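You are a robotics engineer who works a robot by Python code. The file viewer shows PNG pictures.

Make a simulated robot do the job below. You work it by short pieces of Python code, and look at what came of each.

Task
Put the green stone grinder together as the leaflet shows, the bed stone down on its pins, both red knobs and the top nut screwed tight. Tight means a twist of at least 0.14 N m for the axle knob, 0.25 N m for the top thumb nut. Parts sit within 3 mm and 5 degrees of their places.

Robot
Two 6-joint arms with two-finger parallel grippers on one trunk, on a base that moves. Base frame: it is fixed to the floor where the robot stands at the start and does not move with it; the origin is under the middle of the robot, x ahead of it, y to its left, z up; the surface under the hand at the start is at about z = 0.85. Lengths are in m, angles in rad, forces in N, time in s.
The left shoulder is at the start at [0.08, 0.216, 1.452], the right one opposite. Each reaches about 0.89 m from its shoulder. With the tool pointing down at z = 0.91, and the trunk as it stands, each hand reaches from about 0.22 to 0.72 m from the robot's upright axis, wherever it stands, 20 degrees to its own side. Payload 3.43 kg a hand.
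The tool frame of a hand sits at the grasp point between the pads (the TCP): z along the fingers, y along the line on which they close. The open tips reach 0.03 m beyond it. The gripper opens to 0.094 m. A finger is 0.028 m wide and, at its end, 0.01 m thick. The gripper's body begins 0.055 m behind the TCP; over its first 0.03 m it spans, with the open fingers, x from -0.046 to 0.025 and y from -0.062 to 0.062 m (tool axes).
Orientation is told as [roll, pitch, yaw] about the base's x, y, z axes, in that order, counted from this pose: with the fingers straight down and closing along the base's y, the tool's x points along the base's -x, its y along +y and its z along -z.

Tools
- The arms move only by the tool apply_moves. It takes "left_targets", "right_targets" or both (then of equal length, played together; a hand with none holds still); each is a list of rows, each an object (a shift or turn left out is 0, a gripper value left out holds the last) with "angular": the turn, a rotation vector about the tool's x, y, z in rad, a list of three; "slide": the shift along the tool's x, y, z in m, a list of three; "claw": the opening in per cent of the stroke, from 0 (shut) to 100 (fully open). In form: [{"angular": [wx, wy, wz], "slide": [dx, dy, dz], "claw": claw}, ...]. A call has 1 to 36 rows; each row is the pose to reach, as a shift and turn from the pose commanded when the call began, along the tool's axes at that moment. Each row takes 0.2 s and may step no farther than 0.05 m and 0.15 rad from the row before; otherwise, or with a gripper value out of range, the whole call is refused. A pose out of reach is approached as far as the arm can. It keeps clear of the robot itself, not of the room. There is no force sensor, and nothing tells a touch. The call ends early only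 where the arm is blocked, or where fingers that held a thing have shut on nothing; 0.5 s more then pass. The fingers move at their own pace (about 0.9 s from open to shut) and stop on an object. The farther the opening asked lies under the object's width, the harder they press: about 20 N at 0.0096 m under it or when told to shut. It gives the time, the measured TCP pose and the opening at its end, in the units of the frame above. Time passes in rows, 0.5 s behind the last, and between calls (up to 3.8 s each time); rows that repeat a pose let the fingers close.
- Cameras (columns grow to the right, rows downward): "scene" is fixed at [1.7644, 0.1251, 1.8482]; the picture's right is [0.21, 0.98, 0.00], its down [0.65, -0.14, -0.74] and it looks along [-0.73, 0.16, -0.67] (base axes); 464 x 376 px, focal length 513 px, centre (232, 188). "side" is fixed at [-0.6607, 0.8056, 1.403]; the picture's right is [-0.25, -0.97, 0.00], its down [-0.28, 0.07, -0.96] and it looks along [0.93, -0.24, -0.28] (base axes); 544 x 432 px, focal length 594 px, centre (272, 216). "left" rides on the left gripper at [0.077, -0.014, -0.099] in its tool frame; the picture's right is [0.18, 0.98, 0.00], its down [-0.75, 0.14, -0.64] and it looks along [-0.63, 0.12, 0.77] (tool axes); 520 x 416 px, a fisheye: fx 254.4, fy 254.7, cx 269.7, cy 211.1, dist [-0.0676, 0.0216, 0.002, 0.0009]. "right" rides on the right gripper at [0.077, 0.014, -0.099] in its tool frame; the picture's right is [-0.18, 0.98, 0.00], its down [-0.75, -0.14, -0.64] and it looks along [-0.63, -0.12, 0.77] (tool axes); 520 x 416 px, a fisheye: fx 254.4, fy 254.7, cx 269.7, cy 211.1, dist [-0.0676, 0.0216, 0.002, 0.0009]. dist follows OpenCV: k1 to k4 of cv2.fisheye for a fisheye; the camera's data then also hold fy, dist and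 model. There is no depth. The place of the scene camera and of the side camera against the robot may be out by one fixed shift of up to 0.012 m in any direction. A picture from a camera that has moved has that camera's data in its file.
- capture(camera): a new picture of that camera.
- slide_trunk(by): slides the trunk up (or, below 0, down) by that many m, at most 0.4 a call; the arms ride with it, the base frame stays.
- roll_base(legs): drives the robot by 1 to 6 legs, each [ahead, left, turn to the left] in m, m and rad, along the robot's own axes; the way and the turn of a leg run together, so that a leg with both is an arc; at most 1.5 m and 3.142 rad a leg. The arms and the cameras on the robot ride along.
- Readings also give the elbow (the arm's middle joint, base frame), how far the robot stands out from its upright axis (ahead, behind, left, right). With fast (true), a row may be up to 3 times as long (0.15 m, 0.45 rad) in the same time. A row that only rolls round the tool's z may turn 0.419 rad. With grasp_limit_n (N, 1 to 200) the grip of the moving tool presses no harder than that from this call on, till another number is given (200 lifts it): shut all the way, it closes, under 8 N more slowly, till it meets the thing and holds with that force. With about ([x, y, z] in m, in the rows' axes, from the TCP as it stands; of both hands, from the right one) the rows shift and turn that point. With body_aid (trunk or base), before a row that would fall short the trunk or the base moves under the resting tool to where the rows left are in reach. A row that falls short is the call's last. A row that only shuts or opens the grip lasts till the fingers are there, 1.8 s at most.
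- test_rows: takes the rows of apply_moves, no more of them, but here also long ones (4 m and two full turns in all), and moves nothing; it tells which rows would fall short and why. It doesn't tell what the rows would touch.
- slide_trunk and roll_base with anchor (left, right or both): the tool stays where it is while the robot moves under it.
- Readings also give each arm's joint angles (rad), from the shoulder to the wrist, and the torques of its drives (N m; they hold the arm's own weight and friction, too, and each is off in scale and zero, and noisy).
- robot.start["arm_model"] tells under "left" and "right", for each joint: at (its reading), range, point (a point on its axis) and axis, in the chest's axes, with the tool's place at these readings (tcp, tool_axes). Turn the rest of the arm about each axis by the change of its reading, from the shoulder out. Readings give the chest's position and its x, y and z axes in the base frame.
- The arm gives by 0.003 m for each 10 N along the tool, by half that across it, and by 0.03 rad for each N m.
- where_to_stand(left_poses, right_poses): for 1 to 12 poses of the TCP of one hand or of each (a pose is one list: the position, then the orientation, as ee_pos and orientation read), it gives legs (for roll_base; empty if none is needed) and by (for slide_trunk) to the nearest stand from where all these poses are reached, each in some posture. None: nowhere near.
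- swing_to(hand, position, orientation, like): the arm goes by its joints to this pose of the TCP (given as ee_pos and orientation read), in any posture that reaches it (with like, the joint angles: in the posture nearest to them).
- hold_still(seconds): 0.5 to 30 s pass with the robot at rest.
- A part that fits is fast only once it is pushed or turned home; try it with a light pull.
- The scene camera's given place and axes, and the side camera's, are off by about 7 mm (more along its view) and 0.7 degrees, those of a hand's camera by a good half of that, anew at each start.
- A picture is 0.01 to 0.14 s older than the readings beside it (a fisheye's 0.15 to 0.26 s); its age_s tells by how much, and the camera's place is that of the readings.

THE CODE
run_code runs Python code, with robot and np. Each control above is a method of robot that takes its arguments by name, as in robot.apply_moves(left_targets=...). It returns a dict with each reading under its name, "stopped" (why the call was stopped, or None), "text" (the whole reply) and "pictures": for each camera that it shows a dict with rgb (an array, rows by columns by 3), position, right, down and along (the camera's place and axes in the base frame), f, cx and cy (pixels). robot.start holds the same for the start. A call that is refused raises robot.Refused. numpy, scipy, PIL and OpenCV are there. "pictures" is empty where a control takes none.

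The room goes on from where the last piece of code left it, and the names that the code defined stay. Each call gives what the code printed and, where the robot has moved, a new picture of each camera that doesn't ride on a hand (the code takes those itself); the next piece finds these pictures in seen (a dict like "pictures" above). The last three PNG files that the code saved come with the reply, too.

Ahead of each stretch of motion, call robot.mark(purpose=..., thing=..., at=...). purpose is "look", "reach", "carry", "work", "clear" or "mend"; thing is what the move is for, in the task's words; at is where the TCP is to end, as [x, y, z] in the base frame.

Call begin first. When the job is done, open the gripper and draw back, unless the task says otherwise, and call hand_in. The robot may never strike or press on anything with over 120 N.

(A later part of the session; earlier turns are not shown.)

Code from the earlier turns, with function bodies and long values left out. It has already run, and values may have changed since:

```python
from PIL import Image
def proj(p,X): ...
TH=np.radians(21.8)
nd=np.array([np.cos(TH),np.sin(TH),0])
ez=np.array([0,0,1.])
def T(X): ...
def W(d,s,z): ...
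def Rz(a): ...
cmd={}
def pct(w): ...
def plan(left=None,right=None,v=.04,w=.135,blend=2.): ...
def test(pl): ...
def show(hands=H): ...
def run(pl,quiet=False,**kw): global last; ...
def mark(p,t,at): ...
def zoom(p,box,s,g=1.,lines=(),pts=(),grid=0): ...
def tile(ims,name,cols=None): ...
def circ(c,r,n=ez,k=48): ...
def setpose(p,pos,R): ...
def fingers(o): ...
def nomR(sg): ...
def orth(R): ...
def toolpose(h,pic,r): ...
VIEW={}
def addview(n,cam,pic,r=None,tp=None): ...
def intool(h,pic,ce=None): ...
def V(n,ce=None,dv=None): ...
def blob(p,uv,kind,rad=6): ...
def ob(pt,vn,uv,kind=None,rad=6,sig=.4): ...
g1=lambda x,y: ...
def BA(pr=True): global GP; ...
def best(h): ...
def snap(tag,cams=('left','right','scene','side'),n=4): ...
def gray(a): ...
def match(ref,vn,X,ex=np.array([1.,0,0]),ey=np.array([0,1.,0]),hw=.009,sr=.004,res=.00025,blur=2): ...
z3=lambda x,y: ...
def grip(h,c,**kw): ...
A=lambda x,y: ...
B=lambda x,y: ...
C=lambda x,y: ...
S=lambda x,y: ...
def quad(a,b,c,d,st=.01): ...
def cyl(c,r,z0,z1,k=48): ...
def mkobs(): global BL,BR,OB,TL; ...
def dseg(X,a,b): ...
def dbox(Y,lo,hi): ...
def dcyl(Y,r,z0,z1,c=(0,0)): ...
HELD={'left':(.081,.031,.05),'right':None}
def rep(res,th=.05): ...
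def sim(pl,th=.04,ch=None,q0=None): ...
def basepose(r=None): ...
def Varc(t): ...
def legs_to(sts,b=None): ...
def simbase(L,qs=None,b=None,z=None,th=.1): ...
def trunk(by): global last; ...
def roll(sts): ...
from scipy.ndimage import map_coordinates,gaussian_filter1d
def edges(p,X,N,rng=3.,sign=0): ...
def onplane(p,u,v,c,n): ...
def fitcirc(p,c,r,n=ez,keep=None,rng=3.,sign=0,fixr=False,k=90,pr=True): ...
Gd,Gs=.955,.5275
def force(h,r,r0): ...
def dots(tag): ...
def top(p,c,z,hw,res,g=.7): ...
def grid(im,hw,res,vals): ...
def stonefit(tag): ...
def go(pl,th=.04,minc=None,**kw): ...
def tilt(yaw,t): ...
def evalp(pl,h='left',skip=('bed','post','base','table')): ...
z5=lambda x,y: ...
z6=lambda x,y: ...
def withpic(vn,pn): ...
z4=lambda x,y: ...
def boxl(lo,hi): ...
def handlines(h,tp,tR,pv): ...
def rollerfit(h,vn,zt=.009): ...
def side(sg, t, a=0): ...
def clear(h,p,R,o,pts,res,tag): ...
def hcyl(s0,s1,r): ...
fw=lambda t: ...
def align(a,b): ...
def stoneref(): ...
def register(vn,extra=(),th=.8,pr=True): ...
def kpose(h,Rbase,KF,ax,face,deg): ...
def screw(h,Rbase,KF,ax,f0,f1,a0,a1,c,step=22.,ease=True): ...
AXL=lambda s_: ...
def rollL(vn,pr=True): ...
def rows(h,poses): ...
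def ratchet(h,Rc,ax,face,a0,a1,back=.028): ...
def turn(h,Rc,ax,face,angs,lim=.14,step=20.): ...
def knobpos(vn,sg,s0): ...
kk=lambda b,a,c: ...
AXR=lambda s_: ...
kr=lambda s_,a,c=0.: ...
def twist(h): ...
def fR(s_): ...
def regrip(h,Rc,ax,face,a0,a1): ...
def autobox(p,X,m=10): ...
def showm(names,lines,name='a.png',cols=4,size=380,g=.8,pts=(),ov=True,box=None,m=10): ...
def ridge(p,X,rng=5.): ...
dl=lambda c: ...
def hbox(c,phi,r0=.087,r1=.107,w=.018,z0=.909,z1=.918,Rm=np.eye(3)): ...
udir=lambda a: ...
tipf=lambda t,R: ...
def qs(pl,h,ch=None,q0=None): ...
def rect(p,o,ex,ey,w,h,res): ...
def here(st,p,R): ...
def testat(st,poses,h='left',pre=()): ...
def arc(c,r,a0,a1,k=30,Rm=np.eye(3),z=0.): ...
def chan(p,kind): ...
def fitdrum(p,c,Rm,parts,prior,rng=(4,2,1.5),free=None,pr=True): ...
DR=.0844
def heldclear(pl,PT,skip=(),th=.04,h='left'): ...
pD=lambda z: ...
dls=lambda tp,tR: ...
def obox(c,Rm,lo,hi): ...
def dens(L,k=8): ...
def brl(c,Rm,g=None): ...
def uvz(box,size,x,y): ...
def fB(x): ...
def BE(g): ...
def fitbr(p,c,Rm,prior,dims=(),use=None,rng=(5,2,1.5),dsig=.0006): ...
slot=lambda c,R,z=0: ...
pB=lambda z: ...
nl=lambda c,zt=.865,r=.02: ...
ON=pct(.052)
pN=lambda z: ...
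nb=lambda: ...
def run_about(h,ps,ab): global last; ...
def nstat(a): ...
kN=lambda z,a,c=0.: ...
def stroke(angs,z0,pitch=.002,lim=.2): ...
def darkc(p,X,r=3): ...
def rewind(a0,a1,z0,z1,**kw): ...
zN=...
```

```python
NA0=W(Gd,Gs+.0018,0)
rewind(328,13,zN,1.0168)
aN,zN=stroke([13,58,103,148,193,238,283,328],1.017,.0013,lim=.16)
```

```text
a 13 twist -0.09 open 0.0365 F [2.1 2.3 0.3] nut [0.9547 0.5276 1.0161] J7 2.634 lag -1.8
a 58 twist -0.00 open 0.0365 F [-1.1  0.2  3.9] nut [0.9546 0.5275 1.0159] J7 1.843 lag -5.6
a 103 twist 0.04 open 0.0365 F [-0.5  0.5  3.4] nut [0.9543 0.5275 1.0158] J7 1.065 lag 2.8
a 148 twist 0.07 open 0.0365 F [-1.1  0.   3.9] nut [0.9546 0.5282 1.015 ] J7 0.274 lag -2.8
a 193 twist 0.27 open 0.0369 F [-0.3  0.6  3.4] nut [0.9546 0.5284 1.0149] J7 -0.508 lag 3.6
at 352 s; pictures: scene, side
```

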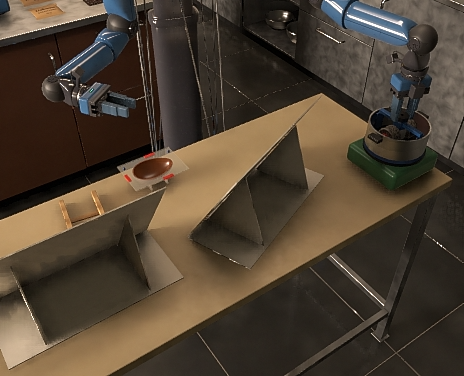

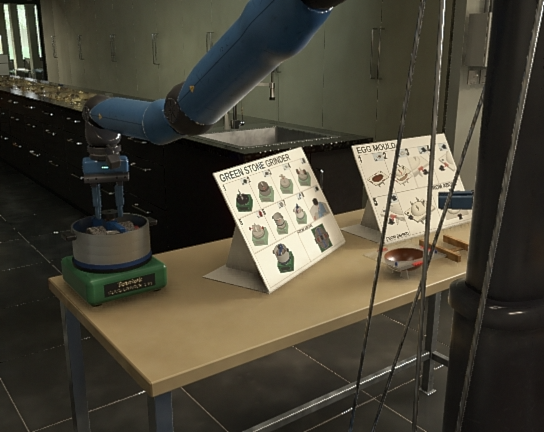

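```python
snap('92',('left','side'),n=6)
for k in range(4):
    run({'left':[kN(zN+.0005,aN+4),kN(zN+.0005,aN+8)]},True,grasp_limit_n=200);aN+=8;nstat(aN)
    if twist('left')>.42: break
snap('93',n=6)
tile([zoom(V(n),(200,90,340,240),4.5,.55) for n in('L92','L93')],'a.png')
```

```text
a 201 twist 0.43 open 0.0366 F [-1.2 -0.9  3.4] nut [0.9547 0.5284 1.0148] J7 -0.642 lag 9.2
at 353 s; pictures: scene, side, a.png
```

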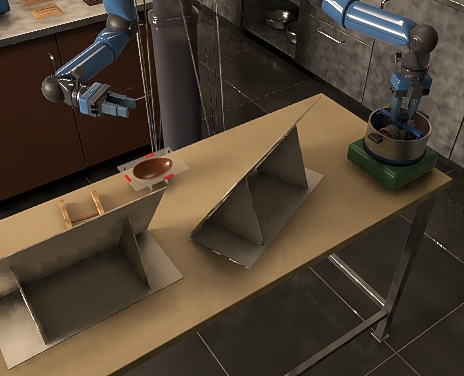

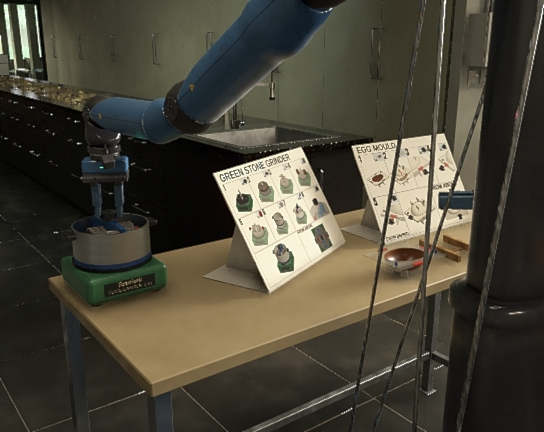

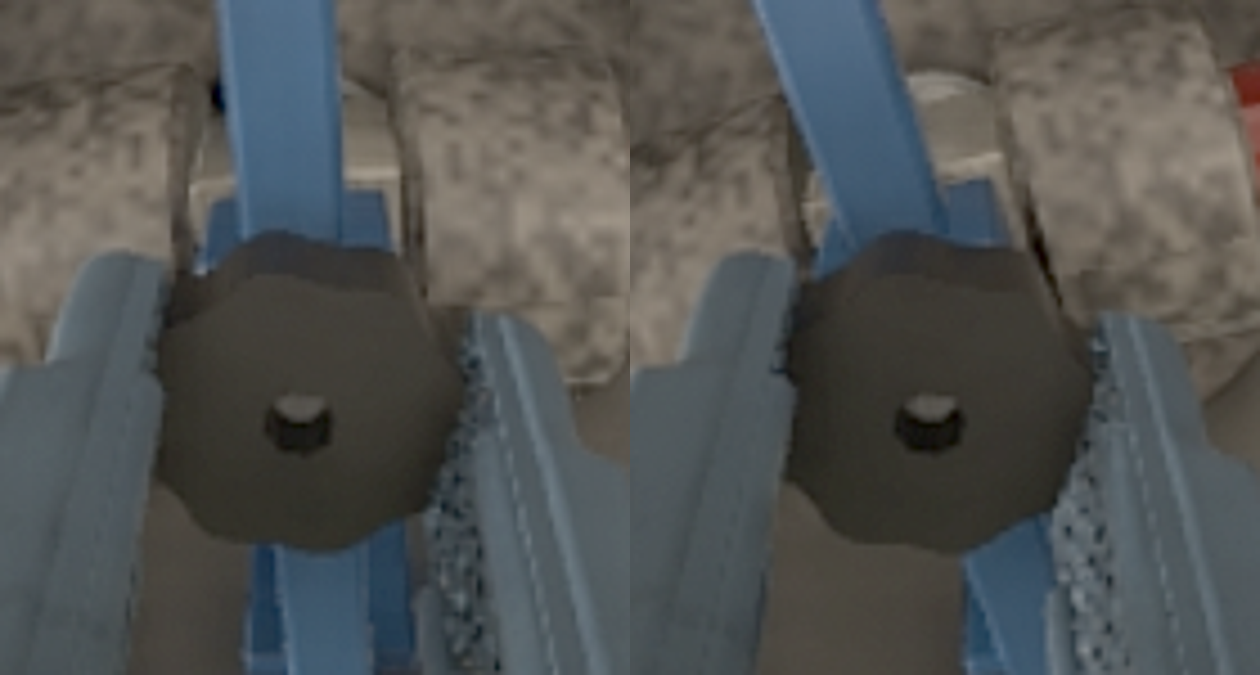

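```python
pc_,Rc_=cmd['left'];OF=pct(.06);PE=W(.72,.53,1.06)
robot.mark(purpose='clear',thing='top thumb nut',at=[float(x) for x in PE])
grip('left',OF,quiet=True)
pl=plan(left=[(pc_+ez*.045,Rc_,OF,.02),(pc_+ez*.066-.012*nd,Rc_,85,.012),(pc_+ez*.067-.014*nd,Rc_,85,.002)])
if go(pl,.02): run(pl)
snap('94',n=12);register('L94',th=.6)
p=V('L94')
for prior in ([1,1,1,1e-6,1e-6,1e-6],[1,1,1e-6,1e-6,1e-6,1],[1,1,1,1,1,1e-6]):
    cd,Rdm,O=fitdrum(p,W(Gd,Gs,1.006),np.eye(3),[('lridge',DR,0,40,260),('lridge',DR,0,-45,-10)],np.array(prior),rng=(3,2))
tile([zoom(p,(150,0,390,220),3.7,.7),zoom(p,(150,0,390,220),3.7,.7,[circ(W(Gd,Gs,1.006),DR,k=120),circ(W(Gd,Gs,1.033),.004)]+brl(W(Gd,Gs,1.015),Rz(TH))+hbox(W(Gd,Gs,.078),90,.086,.108,.018,.909,.919))],'a.png')
```

```text
sim left 8 rows, end q [ 0.46  0.79  1.05 -0.   -1.84 -0.65] worst margin 0.17 row 6 err 0.0000 dq 0.06
clearances: [(('left', 'held', 'post'), (-0.006, 0)), (('left', 'held', 'bridge'), (0.006, 0)), (('left', 'finger', 'bridge'), (0.017, 0)), (('left', 'held', 'rollerL'), (0.018, 0)), (('left', 'held', 'rollerR'), (0.018, 0))]
every row is in reach
left T [0.9419 0.5272 1.1185] meas-cmd mm [ 0.9 -2.  -2.3] rot mrad [-4.1 -4.7  0.2] open 0.079 q [ 0.459  0.787  1.056  0.    -1.838 -0.653] tau [ 0.07 20.24  6.45  0.03 -0.06 -0.03]
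L94 6 pts, d [ 0.65 -0.12  0.65] [-0.01 -0.24  0.06] res 0.12 TCP [0.9424 0.5275 1.1196]
shift mm [ 1.07 -0.33 -0.92] tilt mrad [0. 0.] dr -0.00 res [0.2, 0.18] centre [0.9561 0.5272 1.0051]
shift mm [ 0.69 -0.22 -0.  ] tilt mrad [0. 0.] dr -0.37 res [0.2, 0.18] centre [0.9557 0.5273 1.006 ]
shift mm [ 1.17 -0.33 -0.45] tilt mrad [ 1.6 11.1] dr -0.00 res [0.15, 0.12] centre [0.9562 0.5272 1.0055]
at 355 s; pictures: scene, side, a.png
```

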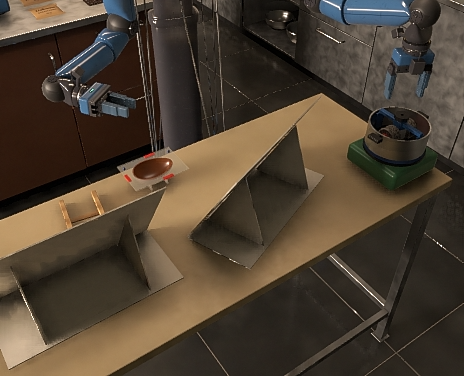

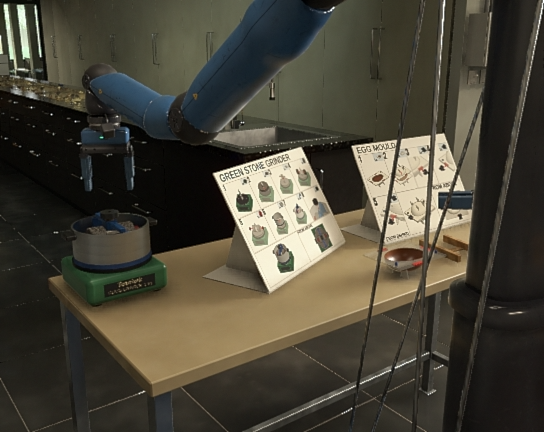

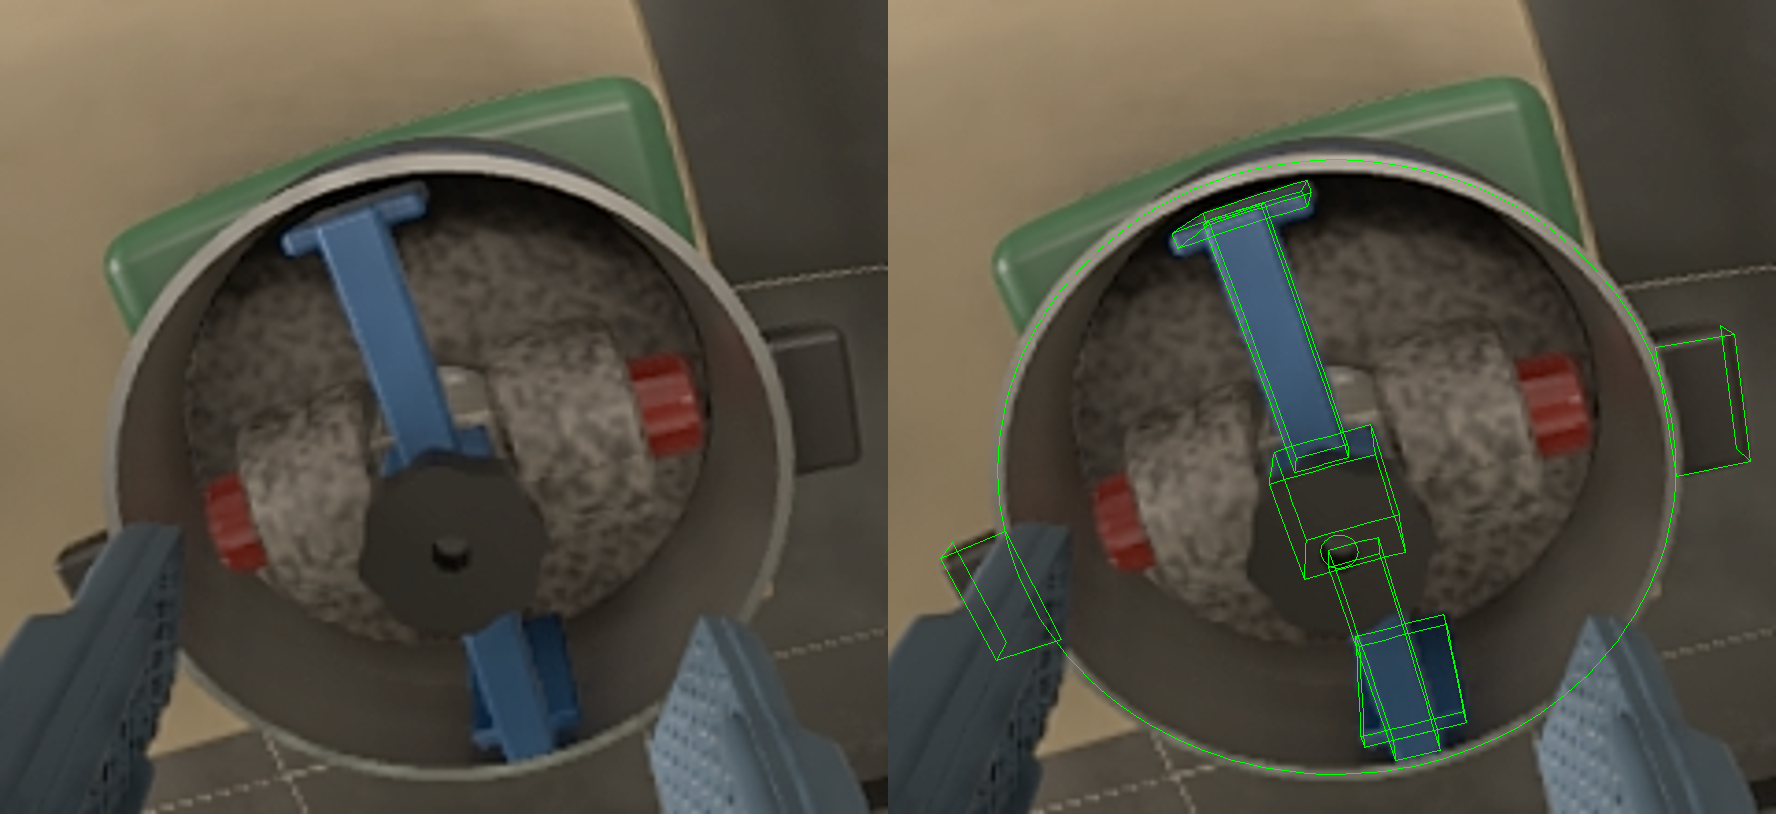

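```python
HELD['left']=None
pl=plan(left=[(W(.85,.53,1.108),tipf(6,Rc_),100,.035),(PE,tipf(14,Rc_),100,.035)])
if go(pl,.05): run(pl)
snap('95',n=6)
tile([Image.fromarray(V(n)['rgb']) for n in ('sc','sc95','L95','sd14','sd95','R95')],'a.png',3)
tile([zoom(V('sd95'),(55,195,175,315),6,.65),zoom(V('sc95'),(345,90,450,195),6.8,.65)],'b.png')
```

```text
sim left 9 rows, end q [ 0.6   0.    2.06  0.07 -1.82 -0.76] worst margin 0.05 row 3 err 0.0000 dq 0.19
clearances: []
every row is in reach
left T [0.7199 0.5281 1.0588] meas-cmd mm [-0.1 -1.9 -1.2] rot mrad [-3.7  1.1 -0. ] open 0.0934 q [ 0.593  0.     2.058  0.073 -1.822 -0.759] tau [ 0.32  8.14  6.01  0.02  0.32 -0.02]
at 358 s; pictures: scene, side, a.png, b.png
```

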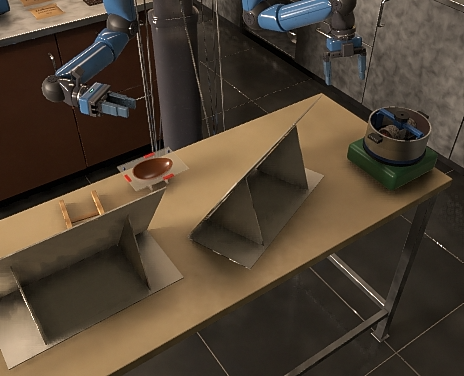

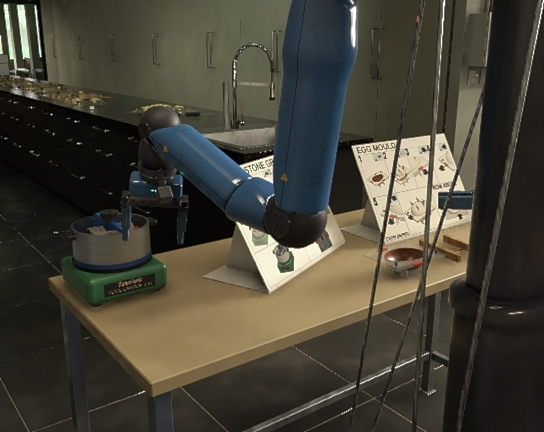

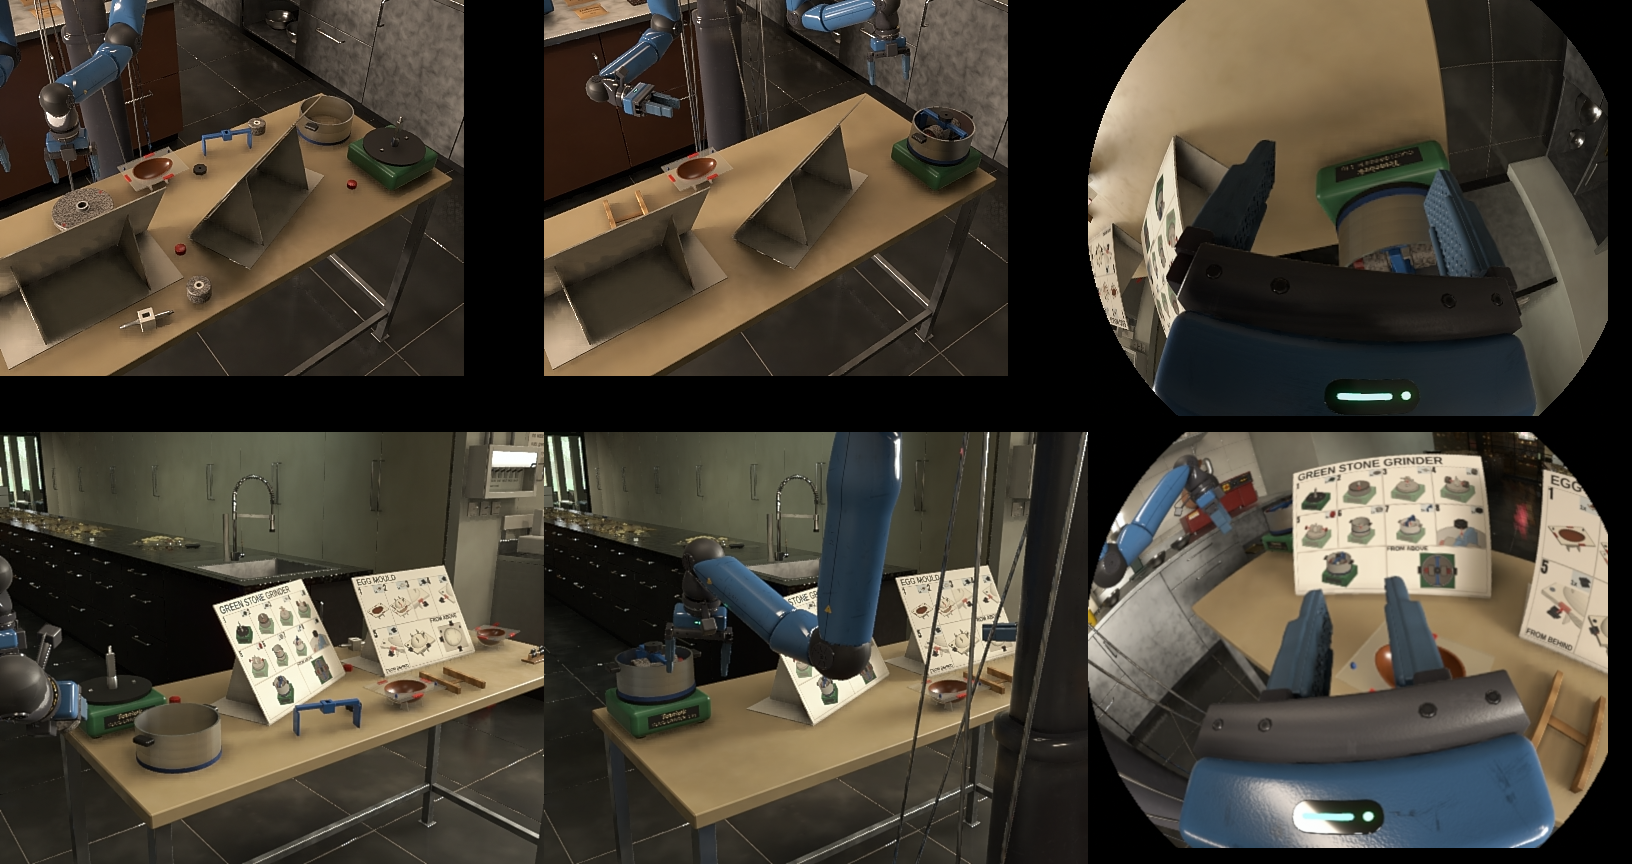

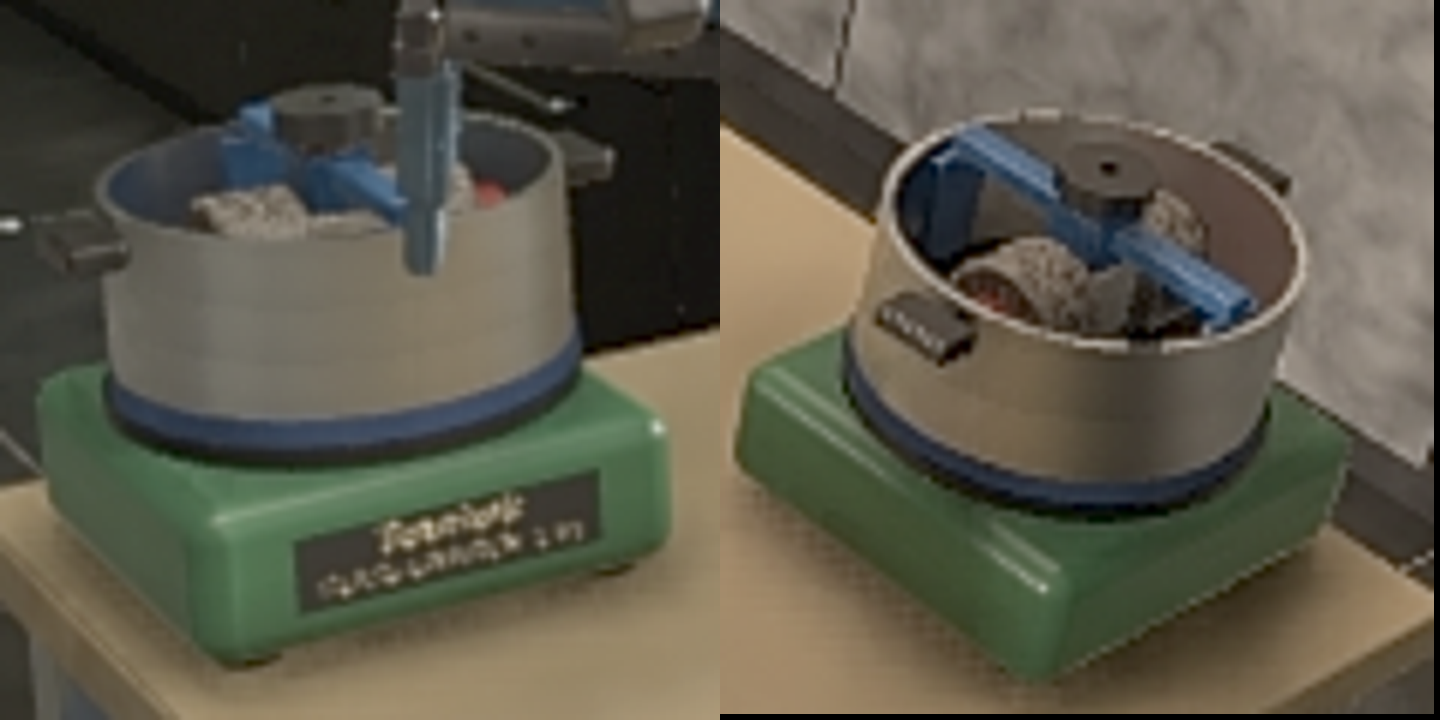

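Request:
hand_in()

```text
Handed in.
```

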